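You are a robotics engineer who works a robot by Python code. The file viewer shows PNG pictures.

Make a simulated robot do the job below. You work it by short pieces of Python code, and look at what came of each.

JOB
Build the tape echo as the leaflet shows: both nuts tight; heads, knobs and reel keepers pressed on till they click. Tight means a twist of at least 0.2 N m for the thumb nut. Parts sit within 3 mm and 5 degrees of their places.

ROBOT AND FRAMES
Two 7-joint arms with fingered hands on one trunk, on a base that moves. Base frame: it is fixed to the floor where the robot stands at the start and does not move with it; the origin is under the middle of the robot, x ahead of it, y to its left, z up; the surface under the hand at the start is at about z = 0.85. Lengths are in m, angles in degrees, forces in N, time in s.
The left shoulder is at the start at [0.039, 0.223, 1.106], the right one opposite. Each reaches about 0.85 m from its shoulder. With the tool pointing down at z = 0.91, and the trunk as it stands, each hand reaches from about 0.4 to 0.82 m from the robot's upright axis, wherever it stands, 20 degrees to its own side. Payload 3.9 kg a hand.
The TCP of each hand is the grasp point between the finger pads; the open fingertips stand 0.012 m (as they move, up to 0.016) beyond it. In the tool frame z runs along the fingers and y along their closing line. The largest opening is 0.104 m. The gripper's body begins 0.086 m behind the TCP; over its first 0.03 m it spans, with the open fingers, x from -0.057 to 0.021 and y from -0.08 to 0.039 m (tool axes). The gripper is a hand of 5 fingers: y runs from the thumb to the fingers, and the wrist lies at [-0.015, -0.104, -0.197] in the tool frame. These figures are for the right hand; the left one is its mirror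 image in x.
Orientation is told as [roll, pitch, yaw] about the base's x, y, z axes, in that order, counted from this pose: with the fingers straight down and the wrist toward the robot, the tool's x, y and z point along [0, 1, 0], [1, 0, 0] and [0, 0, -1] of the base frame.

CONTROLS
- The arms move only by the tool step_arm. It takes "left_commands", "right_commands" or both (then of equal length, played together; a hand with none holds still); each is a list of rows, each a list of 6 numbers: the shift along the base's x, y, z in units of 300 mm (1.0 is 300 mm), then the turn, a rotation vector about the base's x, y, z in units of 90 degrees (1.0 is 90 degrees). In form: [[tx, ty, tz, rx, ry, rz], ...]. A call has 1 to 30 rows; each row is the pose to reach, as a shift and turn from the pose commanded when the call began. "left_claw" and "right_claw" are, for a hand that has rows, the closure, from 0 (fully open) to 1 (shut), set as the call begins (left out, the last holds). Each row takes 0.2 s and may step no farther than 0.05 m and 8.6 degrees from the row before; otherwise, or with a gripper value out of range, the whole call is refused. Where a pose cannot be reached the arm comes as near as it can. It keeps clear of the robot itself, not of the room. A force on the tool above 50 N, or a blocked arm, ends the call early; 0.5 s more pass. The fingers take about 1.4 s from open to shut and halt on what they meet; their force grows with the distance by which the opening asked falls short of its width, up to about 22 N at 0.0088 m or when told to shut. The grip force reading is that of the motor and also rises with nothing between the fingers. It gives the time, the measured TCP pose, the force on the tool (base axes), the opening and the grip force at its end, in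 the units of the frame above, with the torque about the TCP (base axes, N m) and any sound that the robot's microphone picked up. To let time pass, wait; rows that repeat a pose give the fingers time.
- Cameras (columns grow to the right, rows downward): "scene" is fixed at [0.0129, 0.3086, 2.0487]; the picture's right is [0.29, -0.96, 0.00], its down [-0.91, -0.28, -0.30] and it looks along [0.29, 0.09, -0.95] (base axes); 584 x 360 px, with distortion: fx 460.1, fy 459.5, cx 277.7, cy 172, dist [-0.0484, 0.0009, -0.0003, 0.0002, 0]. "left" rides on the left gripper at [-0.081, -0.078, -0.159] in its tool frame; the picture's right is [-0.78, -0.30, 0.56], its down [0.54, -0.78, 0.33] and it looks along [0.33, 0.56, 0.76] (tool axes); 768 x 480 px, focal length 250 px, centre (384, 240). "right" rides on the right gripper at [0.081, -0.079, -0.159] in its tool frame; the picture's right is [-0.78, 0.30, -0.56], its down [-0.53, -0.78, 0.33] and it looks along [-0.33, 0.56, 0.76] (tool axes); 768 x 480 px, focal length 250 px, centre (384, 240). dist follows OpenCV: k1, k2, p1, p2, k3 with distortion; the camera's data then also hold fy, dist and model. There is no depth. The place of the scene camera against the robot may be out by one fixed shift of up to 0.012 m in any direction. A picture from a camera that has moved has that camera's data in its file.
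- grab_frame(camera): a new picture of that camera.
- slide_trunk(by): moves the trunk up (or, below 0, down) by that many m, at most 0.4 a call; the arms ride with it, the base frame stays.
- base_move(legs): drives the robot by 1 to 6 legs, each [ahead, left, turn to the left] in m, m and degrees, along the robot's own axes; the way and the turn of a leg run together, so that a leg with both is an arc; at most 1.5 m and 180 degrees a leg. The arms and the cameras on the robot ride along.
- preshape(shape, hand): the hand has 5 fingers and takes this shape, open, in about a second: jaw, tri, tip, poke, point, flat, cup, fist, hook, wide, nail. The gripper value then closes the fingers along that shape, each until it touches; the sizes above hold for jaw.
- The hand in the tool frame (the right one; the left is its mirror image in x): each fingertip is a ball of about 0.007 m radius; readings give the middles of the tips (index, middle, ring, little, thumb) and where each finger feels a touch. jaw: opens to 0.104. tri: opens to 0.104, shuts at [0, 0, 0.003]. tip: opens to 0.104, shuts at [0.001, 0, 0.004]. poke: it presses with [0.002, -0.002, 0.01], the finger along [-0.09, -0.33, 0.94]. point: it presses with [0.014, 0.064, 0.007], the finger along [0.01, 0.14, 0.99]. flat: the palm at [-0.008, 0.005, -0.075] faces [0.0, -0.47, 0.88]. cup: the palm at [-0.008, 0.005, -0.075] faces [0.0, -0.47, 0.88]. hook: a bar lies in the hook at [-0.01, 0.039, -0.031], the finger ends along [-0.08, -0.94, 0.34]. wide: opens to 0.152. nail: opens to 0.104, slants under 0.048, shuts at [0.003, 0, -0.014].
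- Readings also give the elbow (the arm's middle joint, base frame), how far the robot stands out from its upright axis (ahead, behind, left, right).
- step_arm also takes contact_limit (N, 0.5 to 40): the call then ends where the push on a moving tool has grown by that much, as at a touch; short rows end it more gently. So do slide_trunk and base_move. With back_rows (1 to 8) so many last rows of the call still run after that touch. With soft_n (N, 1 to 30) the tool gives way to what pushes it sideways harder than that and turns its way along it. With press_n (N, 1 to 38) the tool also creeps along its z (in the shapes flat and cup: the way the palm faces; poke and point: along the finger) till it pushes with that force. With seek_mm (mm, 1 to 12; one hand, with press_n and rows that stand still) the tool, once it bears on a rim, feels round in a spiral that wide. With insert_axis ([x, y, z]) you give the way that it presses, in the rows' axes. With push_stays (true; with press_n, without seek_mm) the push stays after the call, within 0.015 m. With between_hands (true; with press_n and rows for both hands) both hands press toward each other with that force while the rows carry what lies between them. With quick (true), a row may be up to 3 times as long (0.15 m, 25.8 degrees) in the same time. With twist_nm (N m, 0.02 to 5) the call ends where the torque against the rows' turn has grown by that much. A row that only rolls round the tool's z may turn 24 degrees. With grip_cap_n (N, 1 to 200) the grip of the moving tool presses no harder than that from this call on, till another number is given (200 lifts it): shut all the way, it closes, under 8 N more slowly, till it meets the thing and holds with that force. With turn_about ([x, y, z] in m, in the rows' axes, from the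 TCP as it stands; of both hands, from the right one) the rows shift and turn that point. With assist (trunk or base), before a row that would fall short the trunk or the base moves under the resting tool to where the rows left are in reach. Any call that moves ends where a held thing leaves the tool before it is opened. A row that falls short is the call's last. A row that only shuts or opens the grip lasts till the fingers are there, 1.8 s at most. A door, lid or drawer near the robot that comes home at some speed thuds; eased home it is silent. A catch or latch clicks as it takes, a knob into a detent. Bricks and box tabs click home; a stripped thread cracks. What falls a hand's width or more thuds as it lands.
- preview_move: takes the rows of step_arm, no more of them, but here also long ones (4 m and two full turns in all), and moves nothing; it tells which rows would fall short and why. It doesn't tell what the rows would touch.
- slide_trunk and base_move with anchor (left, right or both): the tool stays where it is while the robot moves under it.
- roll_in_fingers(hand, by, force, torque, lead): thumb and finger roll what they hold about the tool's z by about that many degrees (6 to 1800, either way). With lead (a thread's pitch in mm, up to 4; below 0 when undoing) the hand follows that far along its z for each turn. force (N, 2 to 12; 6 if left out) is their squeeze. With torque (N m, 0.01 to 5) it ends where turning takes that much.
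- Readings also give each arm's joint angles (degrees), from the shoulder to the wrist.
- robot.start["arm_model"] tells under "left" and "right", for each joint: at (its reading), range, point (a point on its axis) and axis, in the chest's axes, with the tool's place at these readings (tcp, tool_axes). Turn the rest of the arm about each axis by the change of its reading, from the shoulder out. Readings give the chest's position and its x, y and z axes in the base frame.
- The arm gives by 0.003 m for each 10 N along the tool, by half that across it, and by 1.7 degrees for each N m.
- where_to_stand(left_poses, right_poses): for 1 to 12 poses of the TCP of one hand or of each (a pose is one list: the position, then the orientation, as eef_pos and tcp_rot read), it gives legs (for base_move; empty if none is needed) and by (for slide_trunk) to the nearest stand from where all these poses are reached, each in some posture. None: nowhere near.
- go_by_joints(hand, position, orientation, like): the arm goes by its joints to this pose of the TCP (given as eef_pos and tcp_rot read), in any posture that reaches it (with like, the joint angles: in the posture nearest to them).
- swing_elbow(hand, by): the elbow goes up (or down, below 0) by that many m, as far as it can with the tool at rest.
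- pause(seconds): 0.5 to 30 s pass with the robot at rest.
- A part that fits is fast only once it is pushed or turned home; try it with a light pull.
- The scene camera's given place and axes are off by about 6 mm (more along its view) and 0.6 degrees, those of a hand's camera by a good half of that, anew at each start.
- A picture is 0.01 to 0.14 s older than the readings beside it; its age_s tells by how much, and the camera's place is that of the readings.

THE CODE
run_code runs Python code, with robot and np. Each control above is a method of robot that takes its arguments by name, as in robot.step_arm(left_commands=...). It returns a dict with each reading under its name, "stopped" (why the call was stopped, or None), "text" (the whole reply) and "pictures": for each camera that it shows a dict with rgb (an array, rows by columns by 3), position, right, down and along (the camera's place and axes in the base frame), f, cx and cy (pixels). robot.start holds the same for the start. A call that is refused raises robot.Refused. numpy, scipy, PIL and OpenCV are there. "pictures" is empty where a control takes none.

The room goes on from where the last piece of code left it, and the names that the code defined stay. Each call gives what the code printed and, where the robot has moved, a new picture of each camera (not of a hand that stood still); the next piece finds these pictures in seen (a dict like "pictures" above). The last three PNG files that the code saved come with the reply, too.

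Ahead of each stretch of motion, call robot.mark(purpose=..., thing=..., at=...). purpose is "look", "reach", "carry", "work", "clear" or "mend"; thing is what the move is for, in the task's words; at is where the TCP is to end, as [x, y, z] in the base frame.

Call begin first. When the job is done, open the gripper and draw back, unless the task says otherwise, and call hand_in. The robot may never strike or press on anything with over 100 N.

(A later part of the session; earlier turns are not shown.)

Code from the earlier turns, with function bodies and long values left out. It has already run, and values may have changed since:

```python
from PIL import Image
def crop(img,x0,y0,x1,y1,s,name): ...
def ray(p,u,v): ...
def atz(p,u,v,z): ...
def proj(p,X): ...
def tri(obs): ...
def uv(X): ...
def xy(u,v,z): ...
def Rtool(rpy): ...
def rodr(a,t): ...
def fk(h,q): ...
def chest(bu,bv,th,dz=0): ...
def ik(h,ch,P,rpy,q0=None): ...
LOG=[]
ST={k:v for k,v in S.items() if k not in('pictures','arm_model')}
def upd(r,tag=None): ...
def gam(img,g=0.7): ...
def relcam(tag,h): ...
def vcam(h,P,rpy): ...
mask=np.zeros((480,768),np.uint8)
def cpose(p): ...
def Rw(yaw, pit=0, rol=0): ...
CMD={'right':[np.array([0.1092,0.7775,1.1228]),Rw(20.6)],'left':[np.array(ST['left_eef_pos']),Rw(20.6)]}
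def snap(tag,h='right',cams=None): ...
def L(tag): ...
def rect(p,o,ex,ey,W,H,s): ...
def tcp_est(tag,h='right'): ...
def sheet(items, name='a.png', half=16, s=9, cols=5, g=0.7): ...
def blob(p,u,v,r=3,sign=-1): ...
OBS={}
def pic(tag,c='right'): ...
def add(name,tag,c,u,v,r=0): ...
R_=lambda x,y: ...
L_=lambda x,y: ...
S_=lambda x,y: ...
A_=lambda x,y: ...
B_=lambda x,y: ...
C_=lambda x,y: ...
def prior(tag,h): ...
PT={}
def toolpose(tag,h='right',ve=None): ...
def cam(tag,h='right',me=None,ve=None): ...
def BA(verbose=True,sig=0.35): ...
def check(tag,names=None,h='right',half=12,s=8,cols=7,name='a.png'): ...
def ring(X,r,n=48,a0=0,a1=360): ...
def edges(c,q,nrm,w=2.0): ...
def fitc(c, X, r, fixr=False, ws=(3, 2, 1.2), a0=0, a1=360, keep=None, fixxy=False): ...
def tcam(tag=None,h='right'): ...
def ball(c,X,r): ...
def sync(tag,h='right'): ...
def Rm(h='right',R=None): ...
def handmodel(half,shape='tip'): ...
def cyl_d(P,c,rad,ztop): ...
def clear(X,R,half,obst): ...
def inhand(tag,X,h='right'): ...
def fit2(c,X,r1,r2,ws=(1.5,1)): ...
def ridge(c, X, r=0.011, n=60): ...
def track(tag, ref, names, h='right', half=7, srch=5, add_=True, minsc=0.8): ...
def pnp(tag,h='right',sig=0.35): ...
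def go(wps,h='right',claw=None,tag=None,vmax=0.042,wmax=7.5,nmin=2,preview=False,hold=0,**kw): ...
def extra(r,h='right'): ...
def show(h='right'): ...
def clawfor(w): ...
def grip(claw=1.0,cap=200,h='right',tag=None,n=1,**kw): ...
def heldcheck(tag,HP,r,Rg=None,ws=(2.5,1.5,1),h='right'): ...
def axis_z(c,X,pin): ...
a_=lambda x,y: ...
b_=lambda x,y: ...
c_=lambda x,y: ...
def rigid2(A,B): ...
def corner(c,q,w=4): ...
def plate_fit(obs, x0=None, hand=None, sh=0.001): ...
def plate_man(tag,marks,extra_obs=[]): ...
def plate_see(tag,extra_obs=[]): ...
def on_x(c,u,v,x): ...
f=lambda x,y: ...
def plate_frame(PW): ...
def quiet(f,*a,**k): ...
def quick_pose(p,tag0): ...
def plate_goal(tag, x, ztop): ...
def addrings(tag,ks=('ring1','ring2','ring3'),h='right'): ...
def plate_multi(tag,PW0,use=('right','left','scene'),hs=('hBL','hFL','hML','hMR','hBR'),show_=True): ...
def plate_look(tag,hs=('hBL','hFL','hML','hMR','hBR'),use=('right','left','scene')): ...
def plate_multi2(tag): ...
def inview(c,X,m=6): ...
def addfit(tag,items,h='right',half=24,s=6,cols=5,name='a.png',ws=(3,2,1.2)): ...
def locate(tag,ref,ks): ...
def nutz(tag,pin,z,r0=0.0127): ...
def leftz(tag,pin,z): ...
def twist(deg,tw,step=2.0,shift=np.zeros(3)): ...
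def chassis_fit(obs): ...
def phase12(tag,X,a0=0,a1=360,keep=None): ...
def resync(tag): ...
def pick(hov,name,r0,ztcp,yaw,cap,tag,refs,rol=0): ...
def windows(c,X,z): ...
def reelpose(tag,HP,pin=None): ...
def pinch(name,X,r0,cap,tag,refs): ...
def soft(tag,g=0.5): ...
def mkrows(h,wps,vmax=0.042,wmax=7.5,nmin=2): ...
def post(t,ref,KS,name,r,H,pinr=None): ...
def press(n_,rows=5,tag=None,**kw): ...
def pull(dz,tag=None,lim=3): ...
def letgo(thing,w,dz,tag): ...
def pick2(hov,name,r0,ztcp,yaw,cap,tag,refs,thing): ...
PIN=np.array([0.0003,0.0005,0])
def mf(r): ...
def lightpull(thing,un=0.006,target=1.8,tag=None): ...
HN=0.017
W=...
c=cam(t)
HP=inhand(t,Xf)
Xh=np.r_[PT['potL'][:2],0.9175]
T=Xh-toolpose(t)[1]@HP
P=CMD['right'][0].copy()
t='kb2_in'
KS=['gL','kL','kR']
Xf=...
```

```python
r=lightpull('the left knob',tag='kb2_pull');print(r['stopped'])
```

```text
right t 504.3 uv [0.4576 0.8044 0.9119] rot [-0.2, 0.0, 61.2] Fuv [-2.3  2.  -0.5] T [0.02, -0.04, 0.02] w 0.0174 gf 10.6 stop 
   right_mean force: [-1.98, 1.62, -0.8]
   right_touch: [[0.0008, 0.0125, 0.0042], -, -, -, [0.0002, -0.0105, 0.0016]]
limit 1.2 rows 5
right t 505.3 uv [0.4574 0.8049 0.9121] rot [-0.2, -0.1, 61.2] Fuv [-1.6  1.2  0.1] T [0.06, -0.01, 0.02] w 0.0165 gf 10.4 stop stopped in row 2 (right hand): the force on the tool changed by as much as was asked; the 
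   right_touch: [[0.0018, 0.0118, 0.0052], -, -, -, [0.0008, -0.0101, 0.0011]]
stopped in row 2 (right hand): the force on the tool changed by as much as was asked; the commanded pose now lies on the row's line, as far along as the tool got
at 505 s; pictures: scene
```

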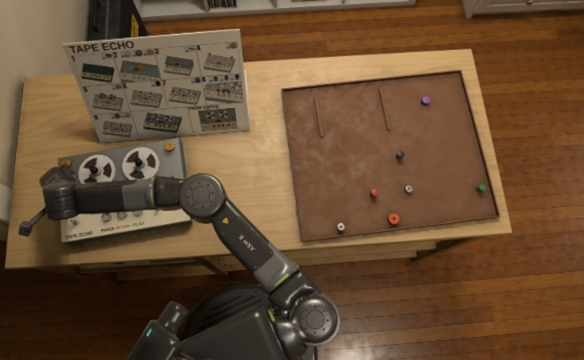

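```python
r=pull(0.0017,'kb2_pull2',lim=None)
```

```text
right t 506.5 uv [0.4574 0.8055 0.9123] rot [-0.1, 0.1, 61.3] Fuv [-3.   3.2 -2.4] T [0.04, 0.0, 0.06] w 0.0162 gf 10.4 stop 
   right_mean force: [-4.07, 1.36, -2.86]
   right_touch: [[-0.0007, 0.0113, 0.0029], -, -, -, [-0.0002, -0.0103, 0.0007]]
at 507 s; pictures: scene
```

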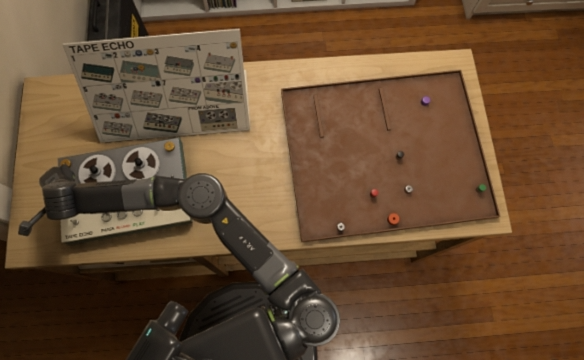

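```python
letgo('left knob',0.041,0.04,'kb2_up');t='kb2_up';locate(t,'kb2_pin',KS);resync(t)
c=cam(t);X0=np.r_[PT['potL'][:2],0.9162];X,rr,_=fitc(c,X0,0.011,ws=(2,1.5,1));print(uv(X-X0)*1000,rr*2000)
sheet([('n',c,*proj(c,X0),[proj(c,ring(X0,0.011,40)),proj(c,ring(X0-[0,0,HN],0.011,40))])],'b.png',half=35,s=9,g=0.5)
R=Rw(-40);H=np.r_[PT['knob1'][:2],0.895]-Rm(R=R)@PIN
W=[(xy(0.46,0.74,0.985),Rw(36)),(xy(0.51,0.27,0.99),Rw(-3)),(xy(0.66,-0.135,0.945),Rw(-38)),(H+[0,0,0.015],R),(H,R)]
go(W,preview=True,vmax=0.046)
robot.mark(purpose='reach',thing='second knob',at=H.tolist())
r=go(W,vmax=0.046,tag='kb1_hov');t='kb1_hov'
addfit(t,[('knob1',0.0105)],ws=(3,2,1),half=30,s=5,cols=5)
print('measured - cmd',(uv(toolpose(t)[0]-CMD['right'][0])*1000).round(1))
```

```text
!! off by [ 0.7 -3.2  2.4]
right t 510.8 uv [0.4581 0.8023 0.9547] rot [-0.2, 0.0, 61.2] Fuv [-0.4 -1.2  0. ] T [-0.03, -0.04, -0.02] w 0.0403 gf 0.1 stop 
{'gL': ([-0.25, -0.5], 0.97), 'kL': ([5.0, 3.25], 0.66), 'kR': ([-0.5, -0.75], 0.98)}
pnp [-0.  -0.4  0.4] [-0.01 -0.01 -0.04] {'gL': [0.0, -0.1], 'kR': [0.0, 0.2]}
sync [-0.3  0.2 -0.8] rot err [-0.15 -0.07  0.16]
[0.3299 0.9945 0.    ] 20.91336494857681
28 every row is in reach
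right t 516.9 uv [ 0.6715 -0.175   0.8944] rot [-0.2, 0.0, -18.6] Fuv [-0.   0.8 -0.6] T [-0.04, 0.0, 0.02] w 0.0402 gf 0.1 stop 
knob1 [-0.   0.7  0. ] 21.1  | 
measured - cmd [-0.4 -0.3 -0.9]
at 517 s; pictures: scene, right, left, b.png, a.png
```

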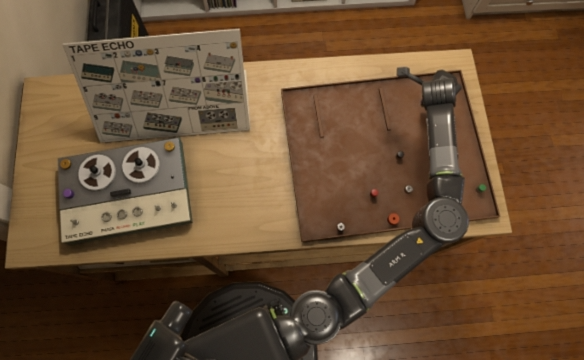

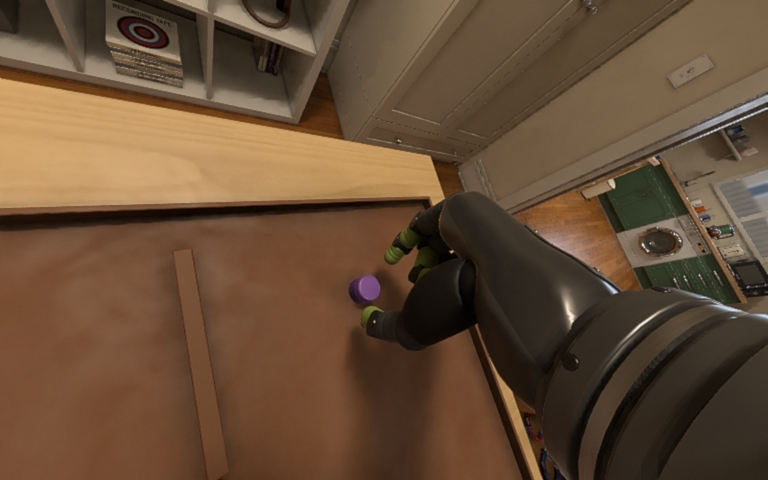

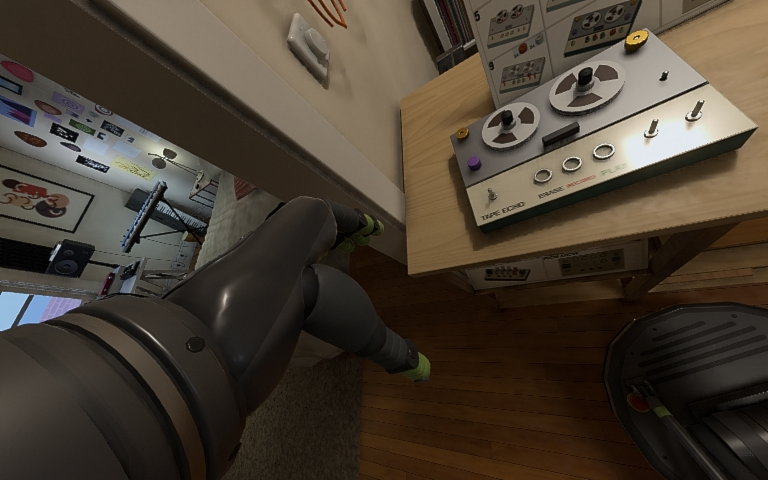

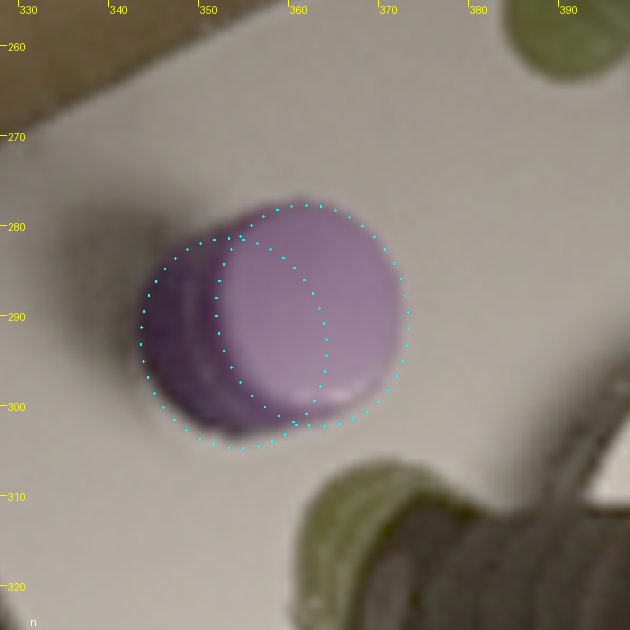

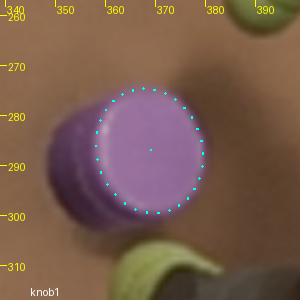

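```python
HP=pick2(t,'knob1',0.0105,0.8695,-40,10,'kb1_grip',[],'second knob')
if HP is not None and ST['right_gripper_force']>3:
    soft('kb1_grip');P=CMD['right'][0].copy()
    R=Rw(16);T=PT['potR']+[0,0,HN+0.007]-Rm(R=R)@HP
    robot.mark(purpose='carry',thing='second knob to the right shaft',at=T.tolist())
    W=[(P+[0,0,0.008],None),(P+[0,0,0.035],None),(xy(0.635,-0.09,0.955),Rw(-35)),(xy(0.51,0.25,0.98),Rw(-5)),(xy(0.488,0.49,0.97),Rw(14)),(T+[0,0,0.018],R),(T,R)]
    go(W,preview=True,vmax=0.044)
    r=go(W,vmax=0.044,claw=1.0,tag='kb1_pin');t='kb1_pin'
    print(check(t,['studR','gR','ring1','ring2','ring3','kL','kR','pP','potR','cFR','cPR'],name='a.png'))
```

```text
soft sync [-0.4 -0.3 -0.9]
right t 519.3 uv [ 0.6733 -0.1723  0.8688] rot [-0.2, 0.0, -18.6] Fuv [ 0.4 -0.3 -0.2] T [-0.02, 0.01, -0.01] w 0.0402 gf 0.0 stop 
before pinch, in hand [-1.3  1.1 -2.8] d 21.3
right t 521.6 uv [ 0.6733 -0.1723  0.8685] rot [-0.2, 0.0, -18.6] Fuv [-0.3 -0.1  0.1] T [-0.01, 0.01, -0.01] w 0.0181 gf 10.3 stop 
   right_mean force: [-0.09, 0.07, 0.02]
   right_touch: [[-0.0002, 0.013, 0.0028], -, -, -, [0.0012, -0.009, 0.0023]]
  tips [0.0005, 0.0169, 0.0037] [-0.0001, -0.0141, 0.0024]
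part [ 0.6744 -0.1763  0.8709] d 21.0 in hand [-1.7  2.8 -3. ]
soft sync [ 1.2  0.8 -1.6]
24 every row is in reach
right t 527.6 uv [0.4833 0.5363 0.9304] rot [0.1, 0.0, 36.8] Fuv [-0.5 -0.5 -0.7] T [0.03, -0.02, 0.0] w 0.018 gf 10.1 stop 
   right_touch: [[-0.0001, 0.0127, 0.0031], -, -, -, [0.0006, -0.0091, 0.0016]]
{'studR': array([414.5, 224.8]), 'gR': array([326.9, 370.2]), 'ring1': array([ 61.3, 191.9]), 'ring2': array([131.8, 241. ]), 'ring3': array([194. , 284.3]), 'kL': array([227.6,  59.1]), 'kR': array([349.9, 176.7]), 'pP': array([272.2, 332.6]), 'potR': array([376.2, 285. ]), 'cFR': array([312.2, 464.4]), 'cPR': array([371.6, 343.5])}
at 528 s; pictures: scene, right, b.png, a.png
```

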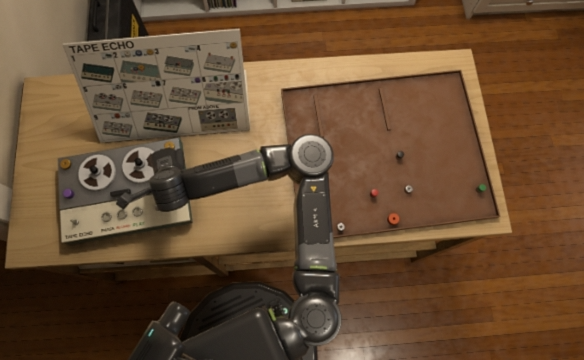

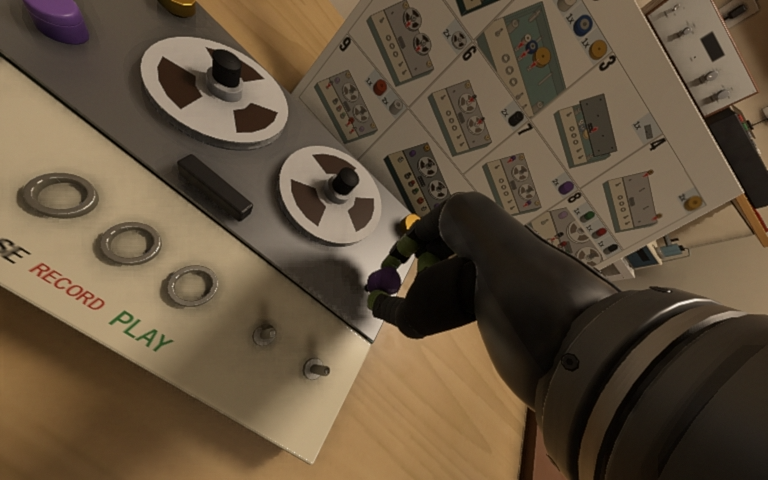

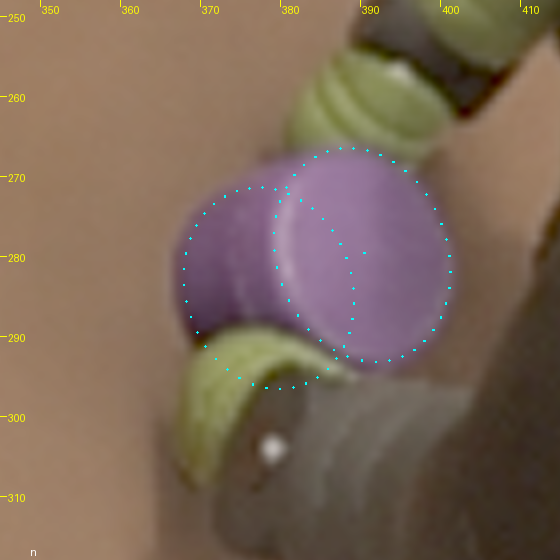

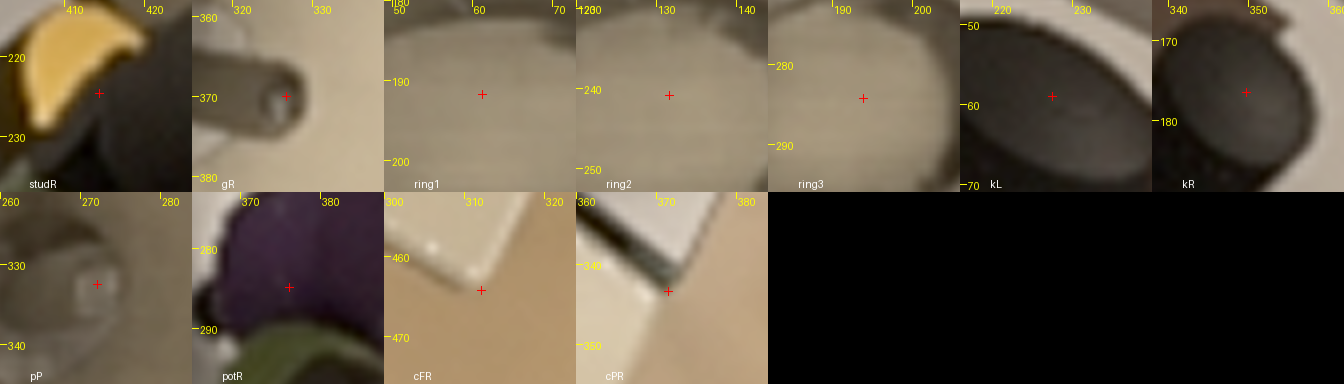

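```python
add('gR',t,'right',326.0,370.7);add('pP',t,'right',272.0,333.0);add('kR',t,'right',348.8,176.5);addrings(t);pnp(t)
Xf,e=heldcheck(t,HP,0.011);print('top',uv(Xf),'to post',(uv(PT['potR']-Xf)*1000).round(1));print('measured - cmd',(uv(toolpose(t)[0]-CMD['right'][0])*1000).round(1))
c=cam(t);sheet([('n',c,378,285,[proj(c,ring(Xf,0.011,40)),proj(c,ring(Xf-[0,0,HN],0.011,40)),proj(c,PT['potR']),proj(c,ring(np.r_[PT['potR'][:2],0.899],0.0042,20))])],'a.png',half=35,s=10,g=0.5)
```

```text
pnp [0.  0.1 1.5] [0.07 0.09 0.02] {'ring1': [-2.7, -0.8], 'ring2': [0.7, 0.2], 'ring3': [0.5, 0.5], 'pP': [-0.2, -0.2], 'gR': [0.0, -0.6], 'kR': [0.3, 1.2]}
held: shift [ 1.5 -0.6  0. ] d 22.6
top [0.4853 0.5368 0.9345] to post [  2.   -2.  -24.6]
measured - cmd [-1.   0.7  0.6]
at 528 s; pictures: a.png
```

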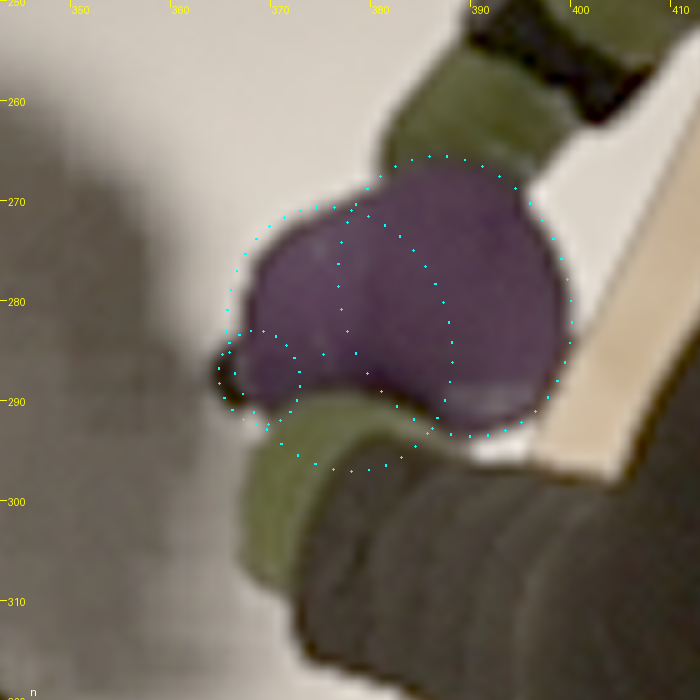

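```python
for k in('ring1',): OBS[k].pop((t,'right'))
add('kL',t,'right',226.7,59.0);pnp(t);c=cam(t)
it=[(k,c,*proj(c,PT[k]),[proj(c,ring(PT[k],0.0095,40)),proj(c,ring(PT[k],0.0125,40))]) for k in('ring1','ring2','ring3')]
it+=[(k,c,*proj(c,PT[k]),[proj(c,ring(PT[k],0.0086,40))]) for k in('kL','kR')]
it+=[(k,c,*proj(c,PT[k]),[proj(c,ring(PT[k],0.003,16)),proj(c,ring(np.r_[PT[k][:2],0.8975],0.008,30))]) for k in('pP','gR')]
sheet(it,'b.png',half=45,s=4,cols=4)
def held2(tag,HP,r,H):
    # fit top rim (far half) and bottom rim (near half) of a held cylinder, fixed radius
    P,R=toolpose(tag);c=cam(tag);Xh=P+R@HP;q0=proj(c,Xh)
    Xt,_,e1=fitc(c,Xh,r,fixr=True,ws=(2.5,1.5,1),keep=lambda q:(q[:,0]>q0[0]-1)|(q[:,1]<q0[1]-9))
    q1=proj(c,Xt-[0,0,H]);Xb,_,e2=fitc(c,Xt-[0,0,H],r,fixr=True,ws=(2,1.5,1),keep=lambda q:(q[:,0]<q1[0]-2)&(q[:,1]<q1[1]+5))
    print('top shift',(R.T@(Xt-Xh)*1000).round(1),'bottom vs top',(R.T@(Xb-Xt)*1000).round(1))
    sheet([('n',c,378,285,[e1,e2,proj(c,Xt),proj(c,Xb)])],'a.png',half=35,s=10,g=0.5);return Xt,Xb
Xt,Xb=held2(t,HP,0.011,HN);print((uv(PT['potR']-Xt)*1000).round(1),(uv(PT['potR']-Xb)*1000).round(1))
```

```text
pnp [ 0.2 -0.1  0.3] [-0.02  0.05 -0.06] {'ring2': [-0.6, -0.4], 'ring3': [-0.2, 0.3], 'pP': [-0.2, -0.1], 'gR': [0.4, -0.4], 'kL': [0.2, 0.4], 'kR': [0.6, 0.3]}
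top shift [ 1.2 -0.7  0. ] bottom vs top [-0.6  0.4 17. ]
[  1.8  -1.5 -23.5] [ 1.3 -1.  -6.5]
at 528 s; pictures: b.png, a.png
```

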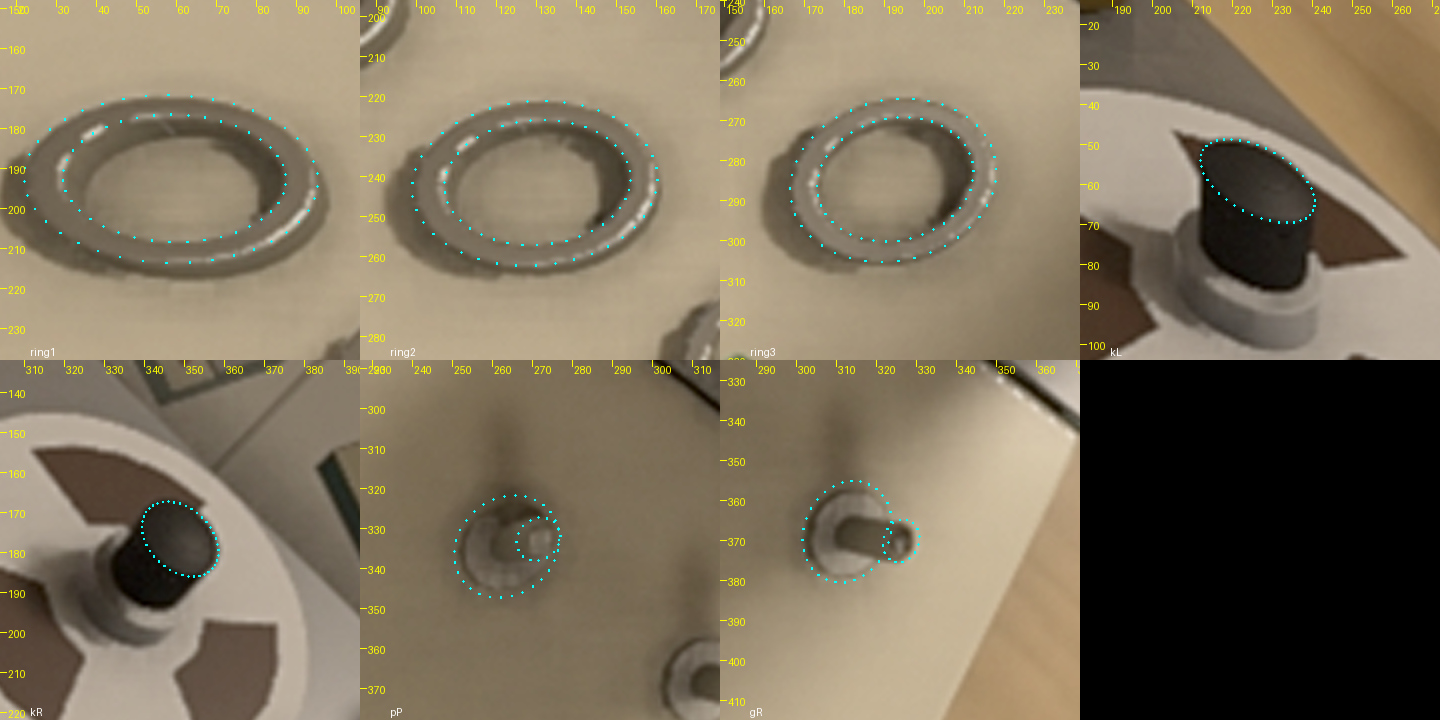

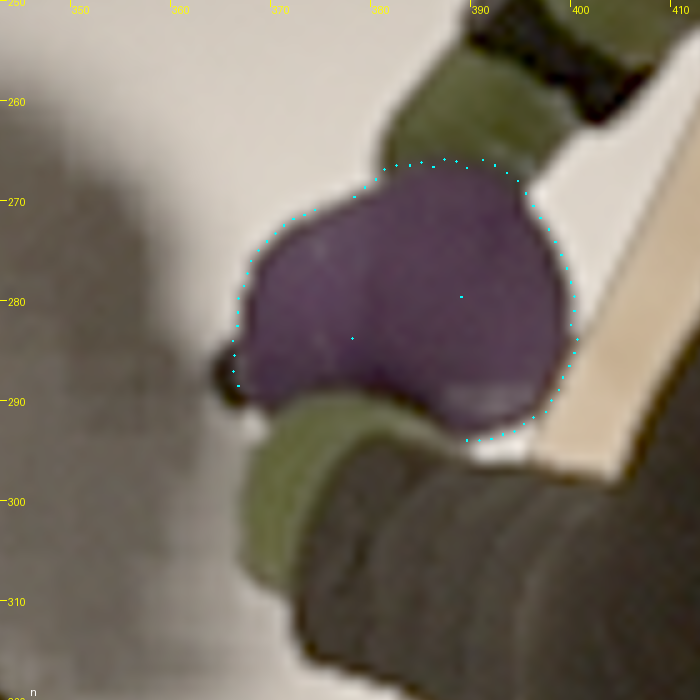

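```python
HP=inhand(t,Xb+[0,0,HN]);soft(t);Xh=np.r_[PT['potR'][:2],0.9175];T=Xh-toolpose(t)[1]@HP;P=CMD['right'][0].copy()
robot.mark(purpose='carry',thing='second knob onto the right shaft',at=T.tolist())
r=go([(np.r_[T[:2],P[2]-0.003],None),(T,None)],vmax=0.003,contact_limit=2.5,tag='kb1_in');t='kb1_in'
KS=['gR','pP','kR','kL','ring2','ring3']
Xf=post(t,'kb1_pin',KS,'potR',0.011,HN)
if Xf[2]<0.921:
    robot.mark(purpose='work',thing='press the right knob home',at=(CMD['right'][0]-[0,0,0.002]).tolist())
    r=press(10,5,'kb1_pr')
```

```text
soft sync [-0.8  0.5 -0.5]
!! off by [0.  1.3 7. ]
right t 529.5 uv [0.4846 0.5365 0.9215] rot [0.1, 0.0, 36.8] Fuv [-0.1  0.1  0.1] T [-0.01, -0.02, -0.04] w 0.018 gf 10.1 stop stopped in row 7 (right hand): the force on the tool changed by as much as was asked; the 
   right_touch: [[0.0002, 0.0121, 0.003], -, -, -, [0.0016, -0.0089, 0.0018]]
{'gR': ([-0.75, -0.25], 0.97), 'pP': ([-1.0, -0.25], 0.83), 'kR': ([-0.5, -0.5], 0.98), 'kL': ([-2.25, -1.5], 0.96), 'ring2': ([-1.0, -0.25], 0.98), 'ring3': ([-1.0, -0.25], 0.96)}
pnp [ 0.1 -0.6 -0.1] [-0.05  0.08 -0.12] {'ring2': [-1.1, -0.4], 'ring3': [-0.3, 0.3], 'pP': [-0.1, -0.1], 'gR': [0.5, -0.5], 'kL': [1.0, 0.8], 'kR': [0.4, 0.2]}
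held: shift [ 0.9 -0.1  0. ] d 22.8
top [0.487  0.536  0.9241] to post [  0.3  -1.2 -14.2]
at 530 s; pictures: scene, right, a.png
```

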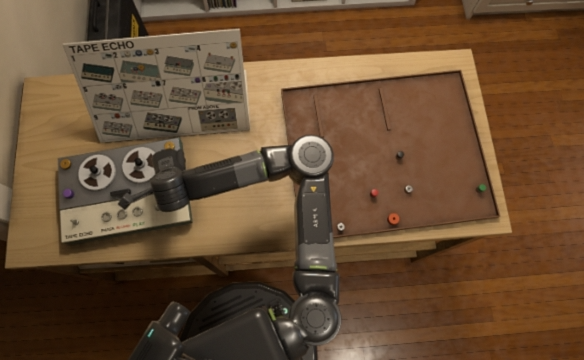

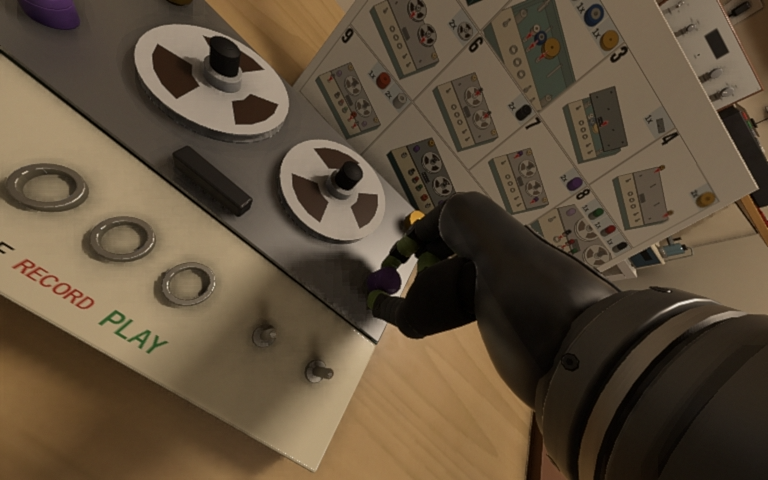

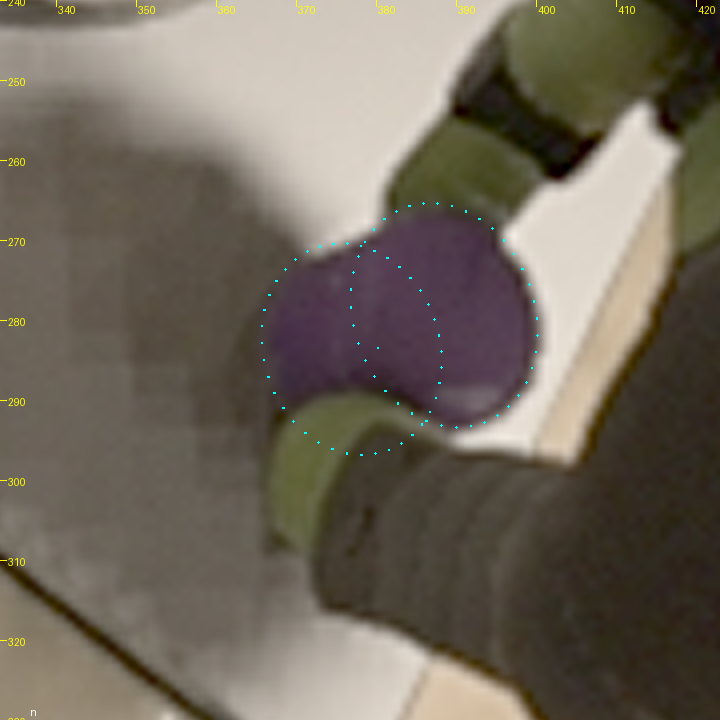

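```python
sync(t);P=CMD['right'][0].copy();d=xy(0.0002,-0.0009,0)-xy(0,0,0)
r=go([(P+d,None),(P+d-[0,0,0.0068],None)],vmax=0.0025,contact_limit=3,tag='kb1_in2');t='kb1_in2'
Xf=post(t,'kb1_pin',KS,'potR',0.011,HN)
if Xf[2]<0.921:
    robot.mark(purpose='work',thing='press the right knob home',at=(CMD['right'][0]-[0,0,0.002]).tolist())
    r=press(10,5,'kb1_pr')
```

```text
sync [ 0.  -1.  -0.4] rot err [ 0.07  0.25 -0.39]
right t 531.0 uv [0.486  0.536  0.9156] rot [0.2, 0.0, 36.8] Fuv [3.3 1.2 0.5] T [0.02, -0.03, -0.02] w 0.0192 gf 9.8 stop 
   right_touch: [[-0.0003, 0.0134, 0.0031], -, -, -, [0.001, -0.0092, 0.0022]]
{'gR': ([0.0, -2.75], 0.95), 'pP': ([0.0, -2.5], 0.87), 'kR': ([0.25, -2.0], 0.98), 'kL': ([-1.5, -3.25], 0.96), 'ring2': ([0.0, -2.25], 0.98), 'ring3': ([0.0, -2.25], 0.96)}
pnp [-0.9 -1.2 -0.6] [-0.06  0.09 -0.15] {'ring2': [-1.0, -0.5], 'ring3': [-0.3, 0.2], 'pP': [-0.2, -0.1], 'gR': [0.6, -0.2], 'kL': [0.9, 1.0], 'kR': [0.2, 0.2]}
held: shift [ 0.2 -0.4  0. ] d 21.9
top [0.4873 0.5344 0.9172] to post [ 0.   0.4 -7.3]
right t 532.2 uv [0.4846 0.5346 0.9118] rot [0.2, -0.3, 36.7] Fuv [-0.8 -0.3 11.3] T [-0.03, 0.1, -0.02] w 0.0204 gf 9.9 stop 
   right_mean force: [0.47, 0.53, 6.63]
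   right_touch: [[0.0025, 0.0151, 0.0035], -, -, -, [0.0047, -0.0162, 0.0108]]
at 532 s; pictures: scene, right, a.png
```

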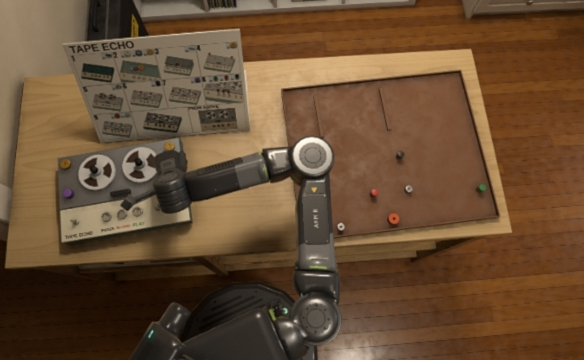

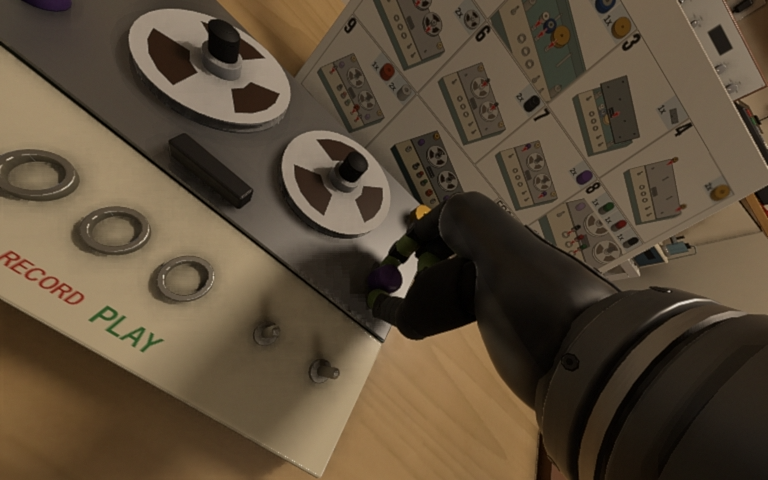

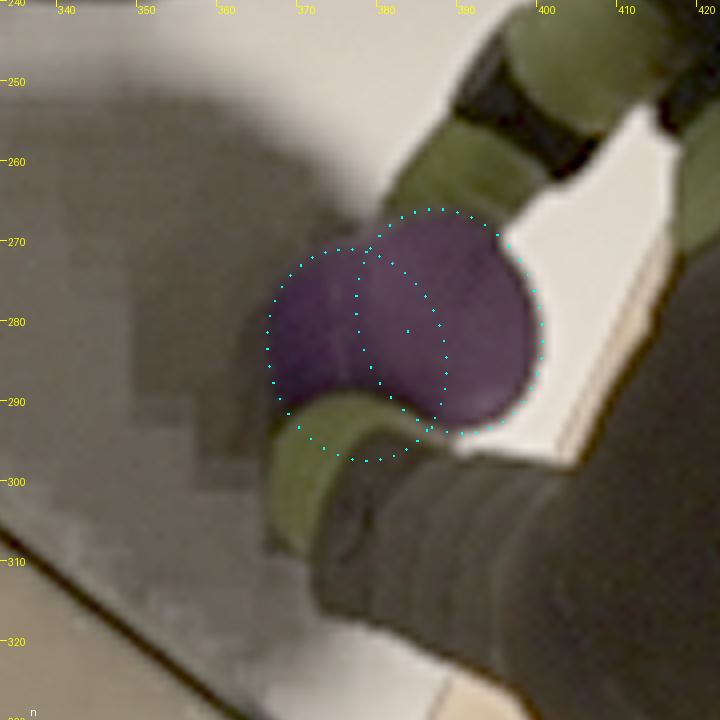

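```python
P=CMD['right'][0].copy();Tt=np.r_[PT['potR'][:2],0.933]-Rm()@PIN
robot.mark(purpose='work',thing='press the right knob home from above',at=(Tt-[0,0,0.006]).tolist())
r=go([(P+[0,0,0.010],None),(P+[0,0,0.026],None)],claw=clawfor(0.032),vmax=0.008,tag='kb1_up');t='kb1_up'
locate(t,'kb1_pin',KS);c=cam(t);X0=np.r_[PT['potR'][:2],0.9165];X,rr,_=fitc(c,X0,0.011,ws=(2,1.5,1));print(uv(X-X0)*1000,rr*2000,'in hand',inhand(t,X0)*1000)
sheet([('n',c,*proj(c,X0),[proj(c,ring(X0,0.011,40)),proj(c,ring(X0-[0,0,HN],0.011,40))])],'b.png',half=35,s=9,g=0.5)
```

```text
!! off by [ 0.5 -0.5 -5.4]
right t 533.8 uv [0.4851 0.534  0.9324] rot [-0.2, 0.0, 37.2] Fuv [ 0.6 -0.7 -0.2] T [0.0, -0.01, -0.02] w 0.0302 gf 0.1 stop 
{'gR': ([0.5, -0.25], 0.96), 'pP': ([0.75, 0.0], 0.68), 'kR': ([0.75, -0.5], 0.99), 'kL': ([-0.5, -1.25], 0.97), 'ring2': ([0.25, -0.5], 0.97), 'ring3': ([0.25, -0.25], 0.97)}
pnp [-0.2 -0.1 -0.5] [-0.04  0.07 -0.07] {'ring2': [-0.9, -0.3], 'ring3': [-0.3, 0.1], 'gR': [0.4, -0.5], 'kL': [0.6, 0.7], 'kR': [0.1, 0.2]}
[-0.4874 -0.0024  0.    ] 21.470281478476124 in hand [ 0.1093  2.9597 14.7355]
at 534 s; pictures: scene, right, b.png
```

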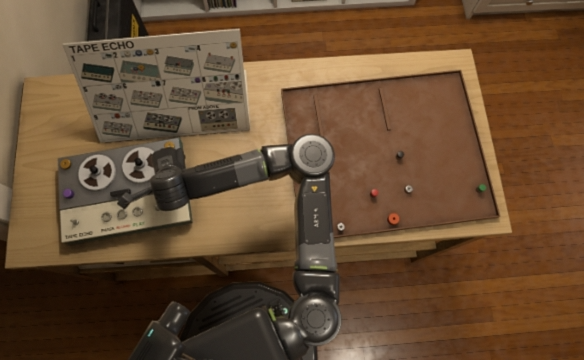

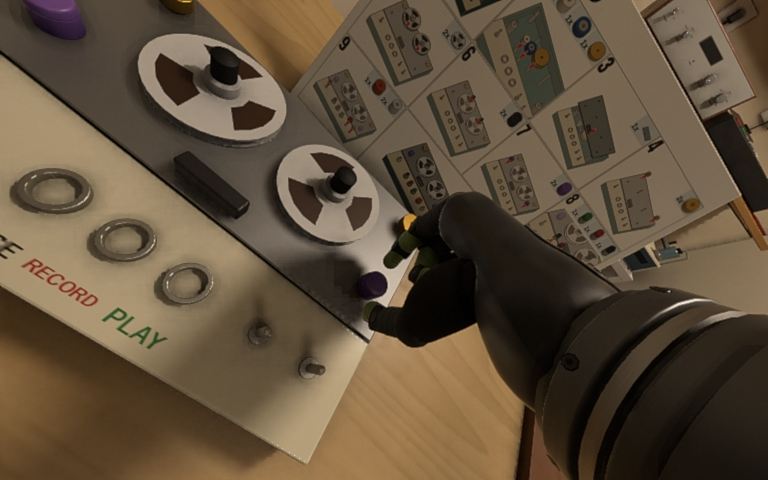

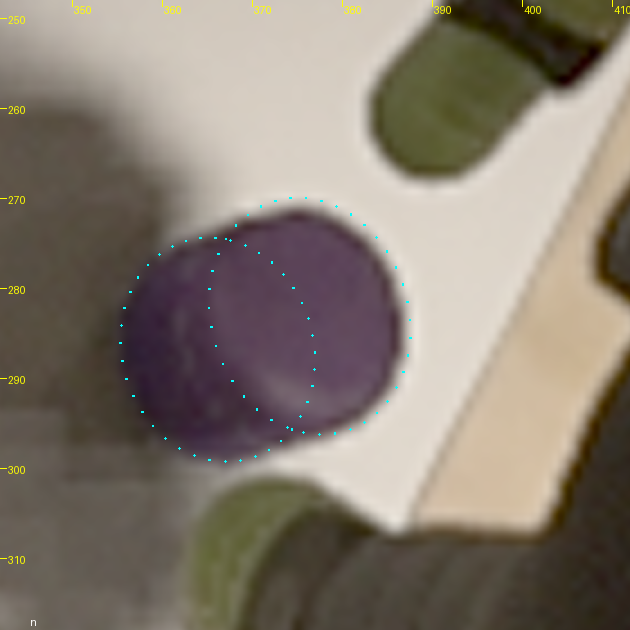

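```python
sync(t);P=CMD['right'][0].copy();d=Rm()@np.array([0,0.001,0])
r=go([(P+d,None)],claw=1.0,nmin=3,vmax=0.003,grip_cap_n=6);print(r['right_fingertips'])
r=press(13,7,'kb1_pr2')
```

```text
sync [-0.6 -0.1 -1.2] rot err [-0.13  0.04  0.11]
right t 535.7 uv [0.485 0.535 0.933] rot [-0.2, 0.0, 37.2] Fuv [ 0.1  0.2 -0.5] T [-0.03, 0.0, 0.01] w 0.0001 gf 5.6 stop 
[[0.0024, 0.0031, 0.0036], [-0.0083, -0.0027, -0.0508], [-0.0244, -0.0072, -0.0595], [-0.0357, -0.008, -0.065], [0.0005, -0.0065, 0.0038]]
right t 537.3 uv [0.4866 0.5352 0.9294] rot [0.1, -0.7, 37.1] Fuv [ 0.9 -0.7 13.1] T [0.09, -0.06, 0.0] w 0.0001 gf 5.3 stop 
   right_mean force: [1.42, -0.59, 10.37]
   right_touch: [[0.0022, 0.0029, 0.0093], -, -, -, -]
   heard: snap
at 537 s; pictures: scene, right
```

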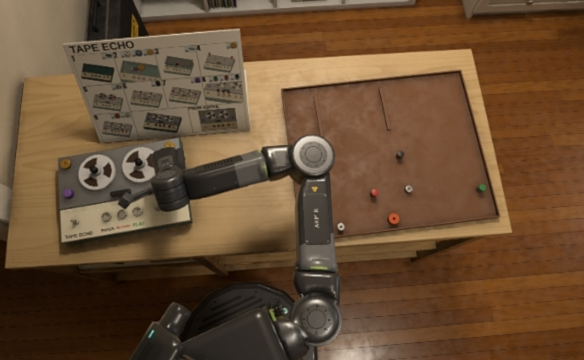

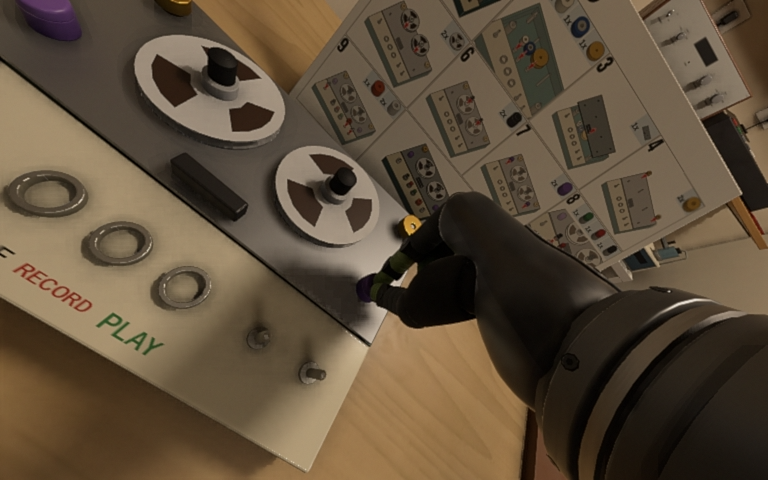

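```python
P=CMD['right'][0].copy()
robot.mark(purpose='work',thing='light pull on the right knob',at=np.r_[PT['potR'][:2],0.916].tolist())
r=go([(P+[0,0,0.011],None)],vmax=0.006,tag='kb1_up2');t='kb1_up2';locate(t,'kb1_pin',KS);sync(t)
Xg=np.r_[PT['potR'][:2],0.9160]-Rm()@np.array([0.0003,0.0012,0])
r=go([(np.r_[Xg[:2],CMD['right'][0][2]-0.002],None),(Xg,None)],claw=clawfor(0.036),hold=2,vmax=0.006,contact_limit=3,tag='kb1_dn');t='kb1_dn'
locate(t,'kb1_pin',KS);print('in hand',inhand(t,X0)*1000)
```

```text
!! off by [ 0.5  0.7 -8.9]
right t 538.5 uv [0.4871 0.5358 0.9315] rot [-0.2, -0.1, 37.3] Fuv [-0.2 -0.5  0.4] T [0.0, -0.06, -0.03] w 0.0001 gf 6.2 stop 
{'gR': ([-0.25, -1.75], 0.96), 'pP': ([-0.25, -1.25], 0.8), 'kR': ([-0.75, -1.0], 0.99), 'kL': ([-1.5, -1.0], 0.97), 'ring2': ([0.0, -0.75], 0.99), 'ring3': ([0.0, -1.0], 0.98)}
pnp [-0.6 -0.9  0.3] [-0.02  0.08 -0.15] {'ring2': [-0.8, -0.5], 'ring3': [-0.4, 0.2], 'gR': [0.3, -0.3], 'kL': [0.7, 0.6], 'kR': [0.6, 0.4]}
sync [-0.4 -1.1  0. ] rot err [-0.1  -0.02  0.11]
right t 541.0 uv [0.4853 0.5349 0.9168] rot [-0.2, -0.1, 37.3] Fuv [0.3 0.2 0.7] T [0.01, 0.01, 0.02] w 0.036 gf 0.1 stop 
{'gR': ([-0.75, -1.0], 0.88), 'pP': ([-1.25, -0.5], 0.72), 'kR': ([-1.0, -2.0], 0.98), 'kL': ([-1.75, -2.75], 0.97), 'ring2': ([-2.25, -1.0], 0.98), 'ring3': ([-1.75, -0.75], 0.97)}
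pnp [ 0.1 -1.1 -0.5] [-0.05  0.08 -0.11] {'ring2': [-0.7, -0.7], 'ring3': [-0.2, -0.0], 'gR': [0.3, -0.3], 'kL': [0.1, 0.9], 'kR': [0.8, 0.9]}
in hand [ 0.7389  2.0325 -0.5526]
at 541 s; pictures: scene, right
```

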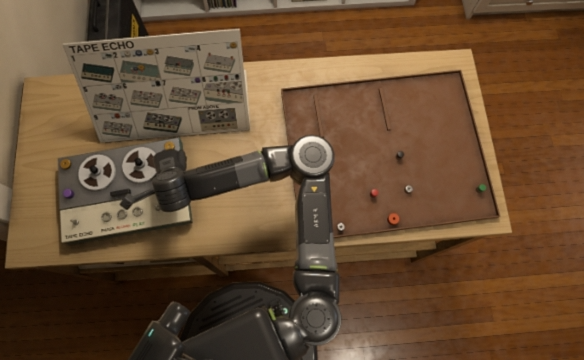

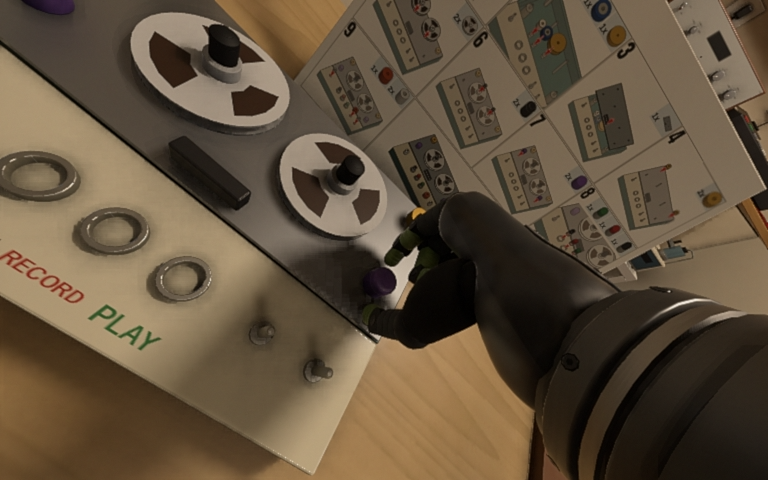

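```python
r=grip(1.0,6,n=3)
f0=mf(r)[2]
r=robot.step_arm(right_commands=[[0,0,0.0006*(i+1)/0.3,0,0,0] for i in range(7)],contact_limit=2.2);upd(r);show('right');extra(r);CMD['right'][0]=np.array(r['right_eef_pos']);print(r['stopped'])
```

```text
right t 542.9 uv [0.4873 0.5344 0.9173] rot [-0.2, -0.1, 37.3] Fuv [ 1.6 -0.3  0.7] T [-0.01, 0.0, 0.01] w 0.0164 gf 6.2 stop 
   right_mean force: [0.86, 0.71, 0.31]
   right_touch: [[-0.0003, 0.013, 0.0043], -, -, -, [-0.0004, -0.0098, 0.0036]]
  tips [-0.0004, 0.0185, 0.005] [-0.0001, -0.0145, 0.0037]
right t 544.6 uv [0.4865 0.5348 0.917 ] rot [-0.2, -0.1, 37.2] Fuv [ 3.5 -0.7 -0.6] T [0.03, -0.04, -0.04] w 0.0167 gf 5.9 stop stopped in row 6 (right hand): the force on the tool changed by as much as was asked; the 
   right_touch: [[0.001, 0.0138, 0.0052], -, -, -, [-0.0003, -0.0095, 0.0038]]
stopped in row 6 (right hand): the force on the tool changed by as much as was asked; the commanded pose now lies on the row's line, as far along as the tool got
at 545 s; pictures: scene, right
```

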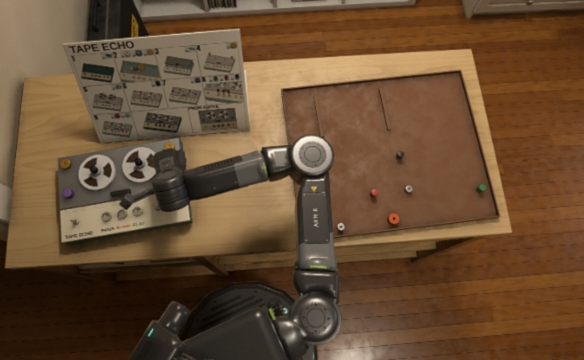

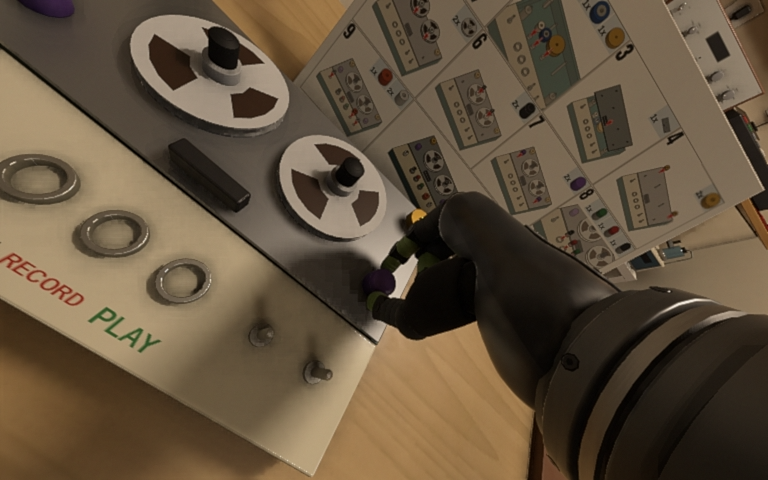

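```python
dl=xy(0.0008,0,0.002)-xy(0,0,0)
r=robot.step_arm(right_commands=[list(dl*f/0.3)+[0,0,0] for f in(0.4,0.8,1,1,1)]);upd(r);show('right');extra(r);CMD['right'][0]=np.array(r['right_eef_pos'])
```

```text
right t 545.6 uv [0.4868 0.535  0.9175] rot [-0.2, -0.1, 37.3] Fuv [ 1.6 -0.7 -1.3] T [0.01, -0.01, -0.02] w 0.0162 gf 6.1 stop 
   right_mean force: [1.87, -0.99, -1.6]
   right_touch: [[0.0007, 0.0124, 0.005], -, -, -, [-0.0005, -0.0108, 0.0038]]
at 546 s; pictures: scene
```

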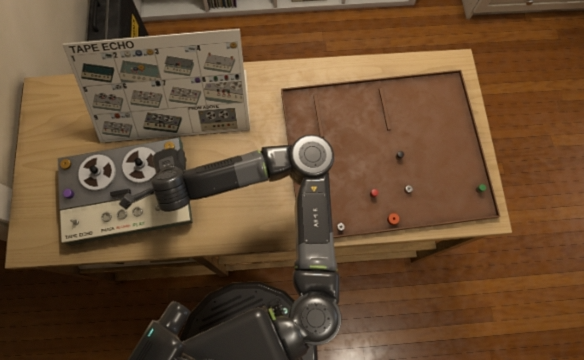

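```python
it=[]
for tg in('k2_hov','k2_grip','kb2_grip','r2_grip','r1_hov','r1_grip','w_hov','b_hov','y_hov'):
    c=cam(tg)
    for k in('green','red','black'):
        q=proj(c,PT[k]-[0,0,0.012])
        if (PT[k]-c['position'])@c['along']>0.03 and 20<q[0]<748 and 20<q[1]<460 and not mask[int(q[1]),int(q[0])]: it.append((tg+k,c,*q,[proj(c,PT[k])]))
sheet(it[:15],'a.png',half=34,s=4,cols=5,g=0.6)
print([ (l[0],list(l[2])) for l in LOG if l[0]=='leaf'])
I=pic('leaf','right')['rgb'] if 'right' in [l for l in LOG if l[0]=='leaf'][0][2] else pic('leaf','left')['rgb']
Image.fromarray(gam(I,0.7).astype(np.uint8)).resize((1536,960),Image.LANCZOS).save('b.png')
```

```text
[('leaf', ['right'])]
at 546 s; pictures: a.png, b.png
```

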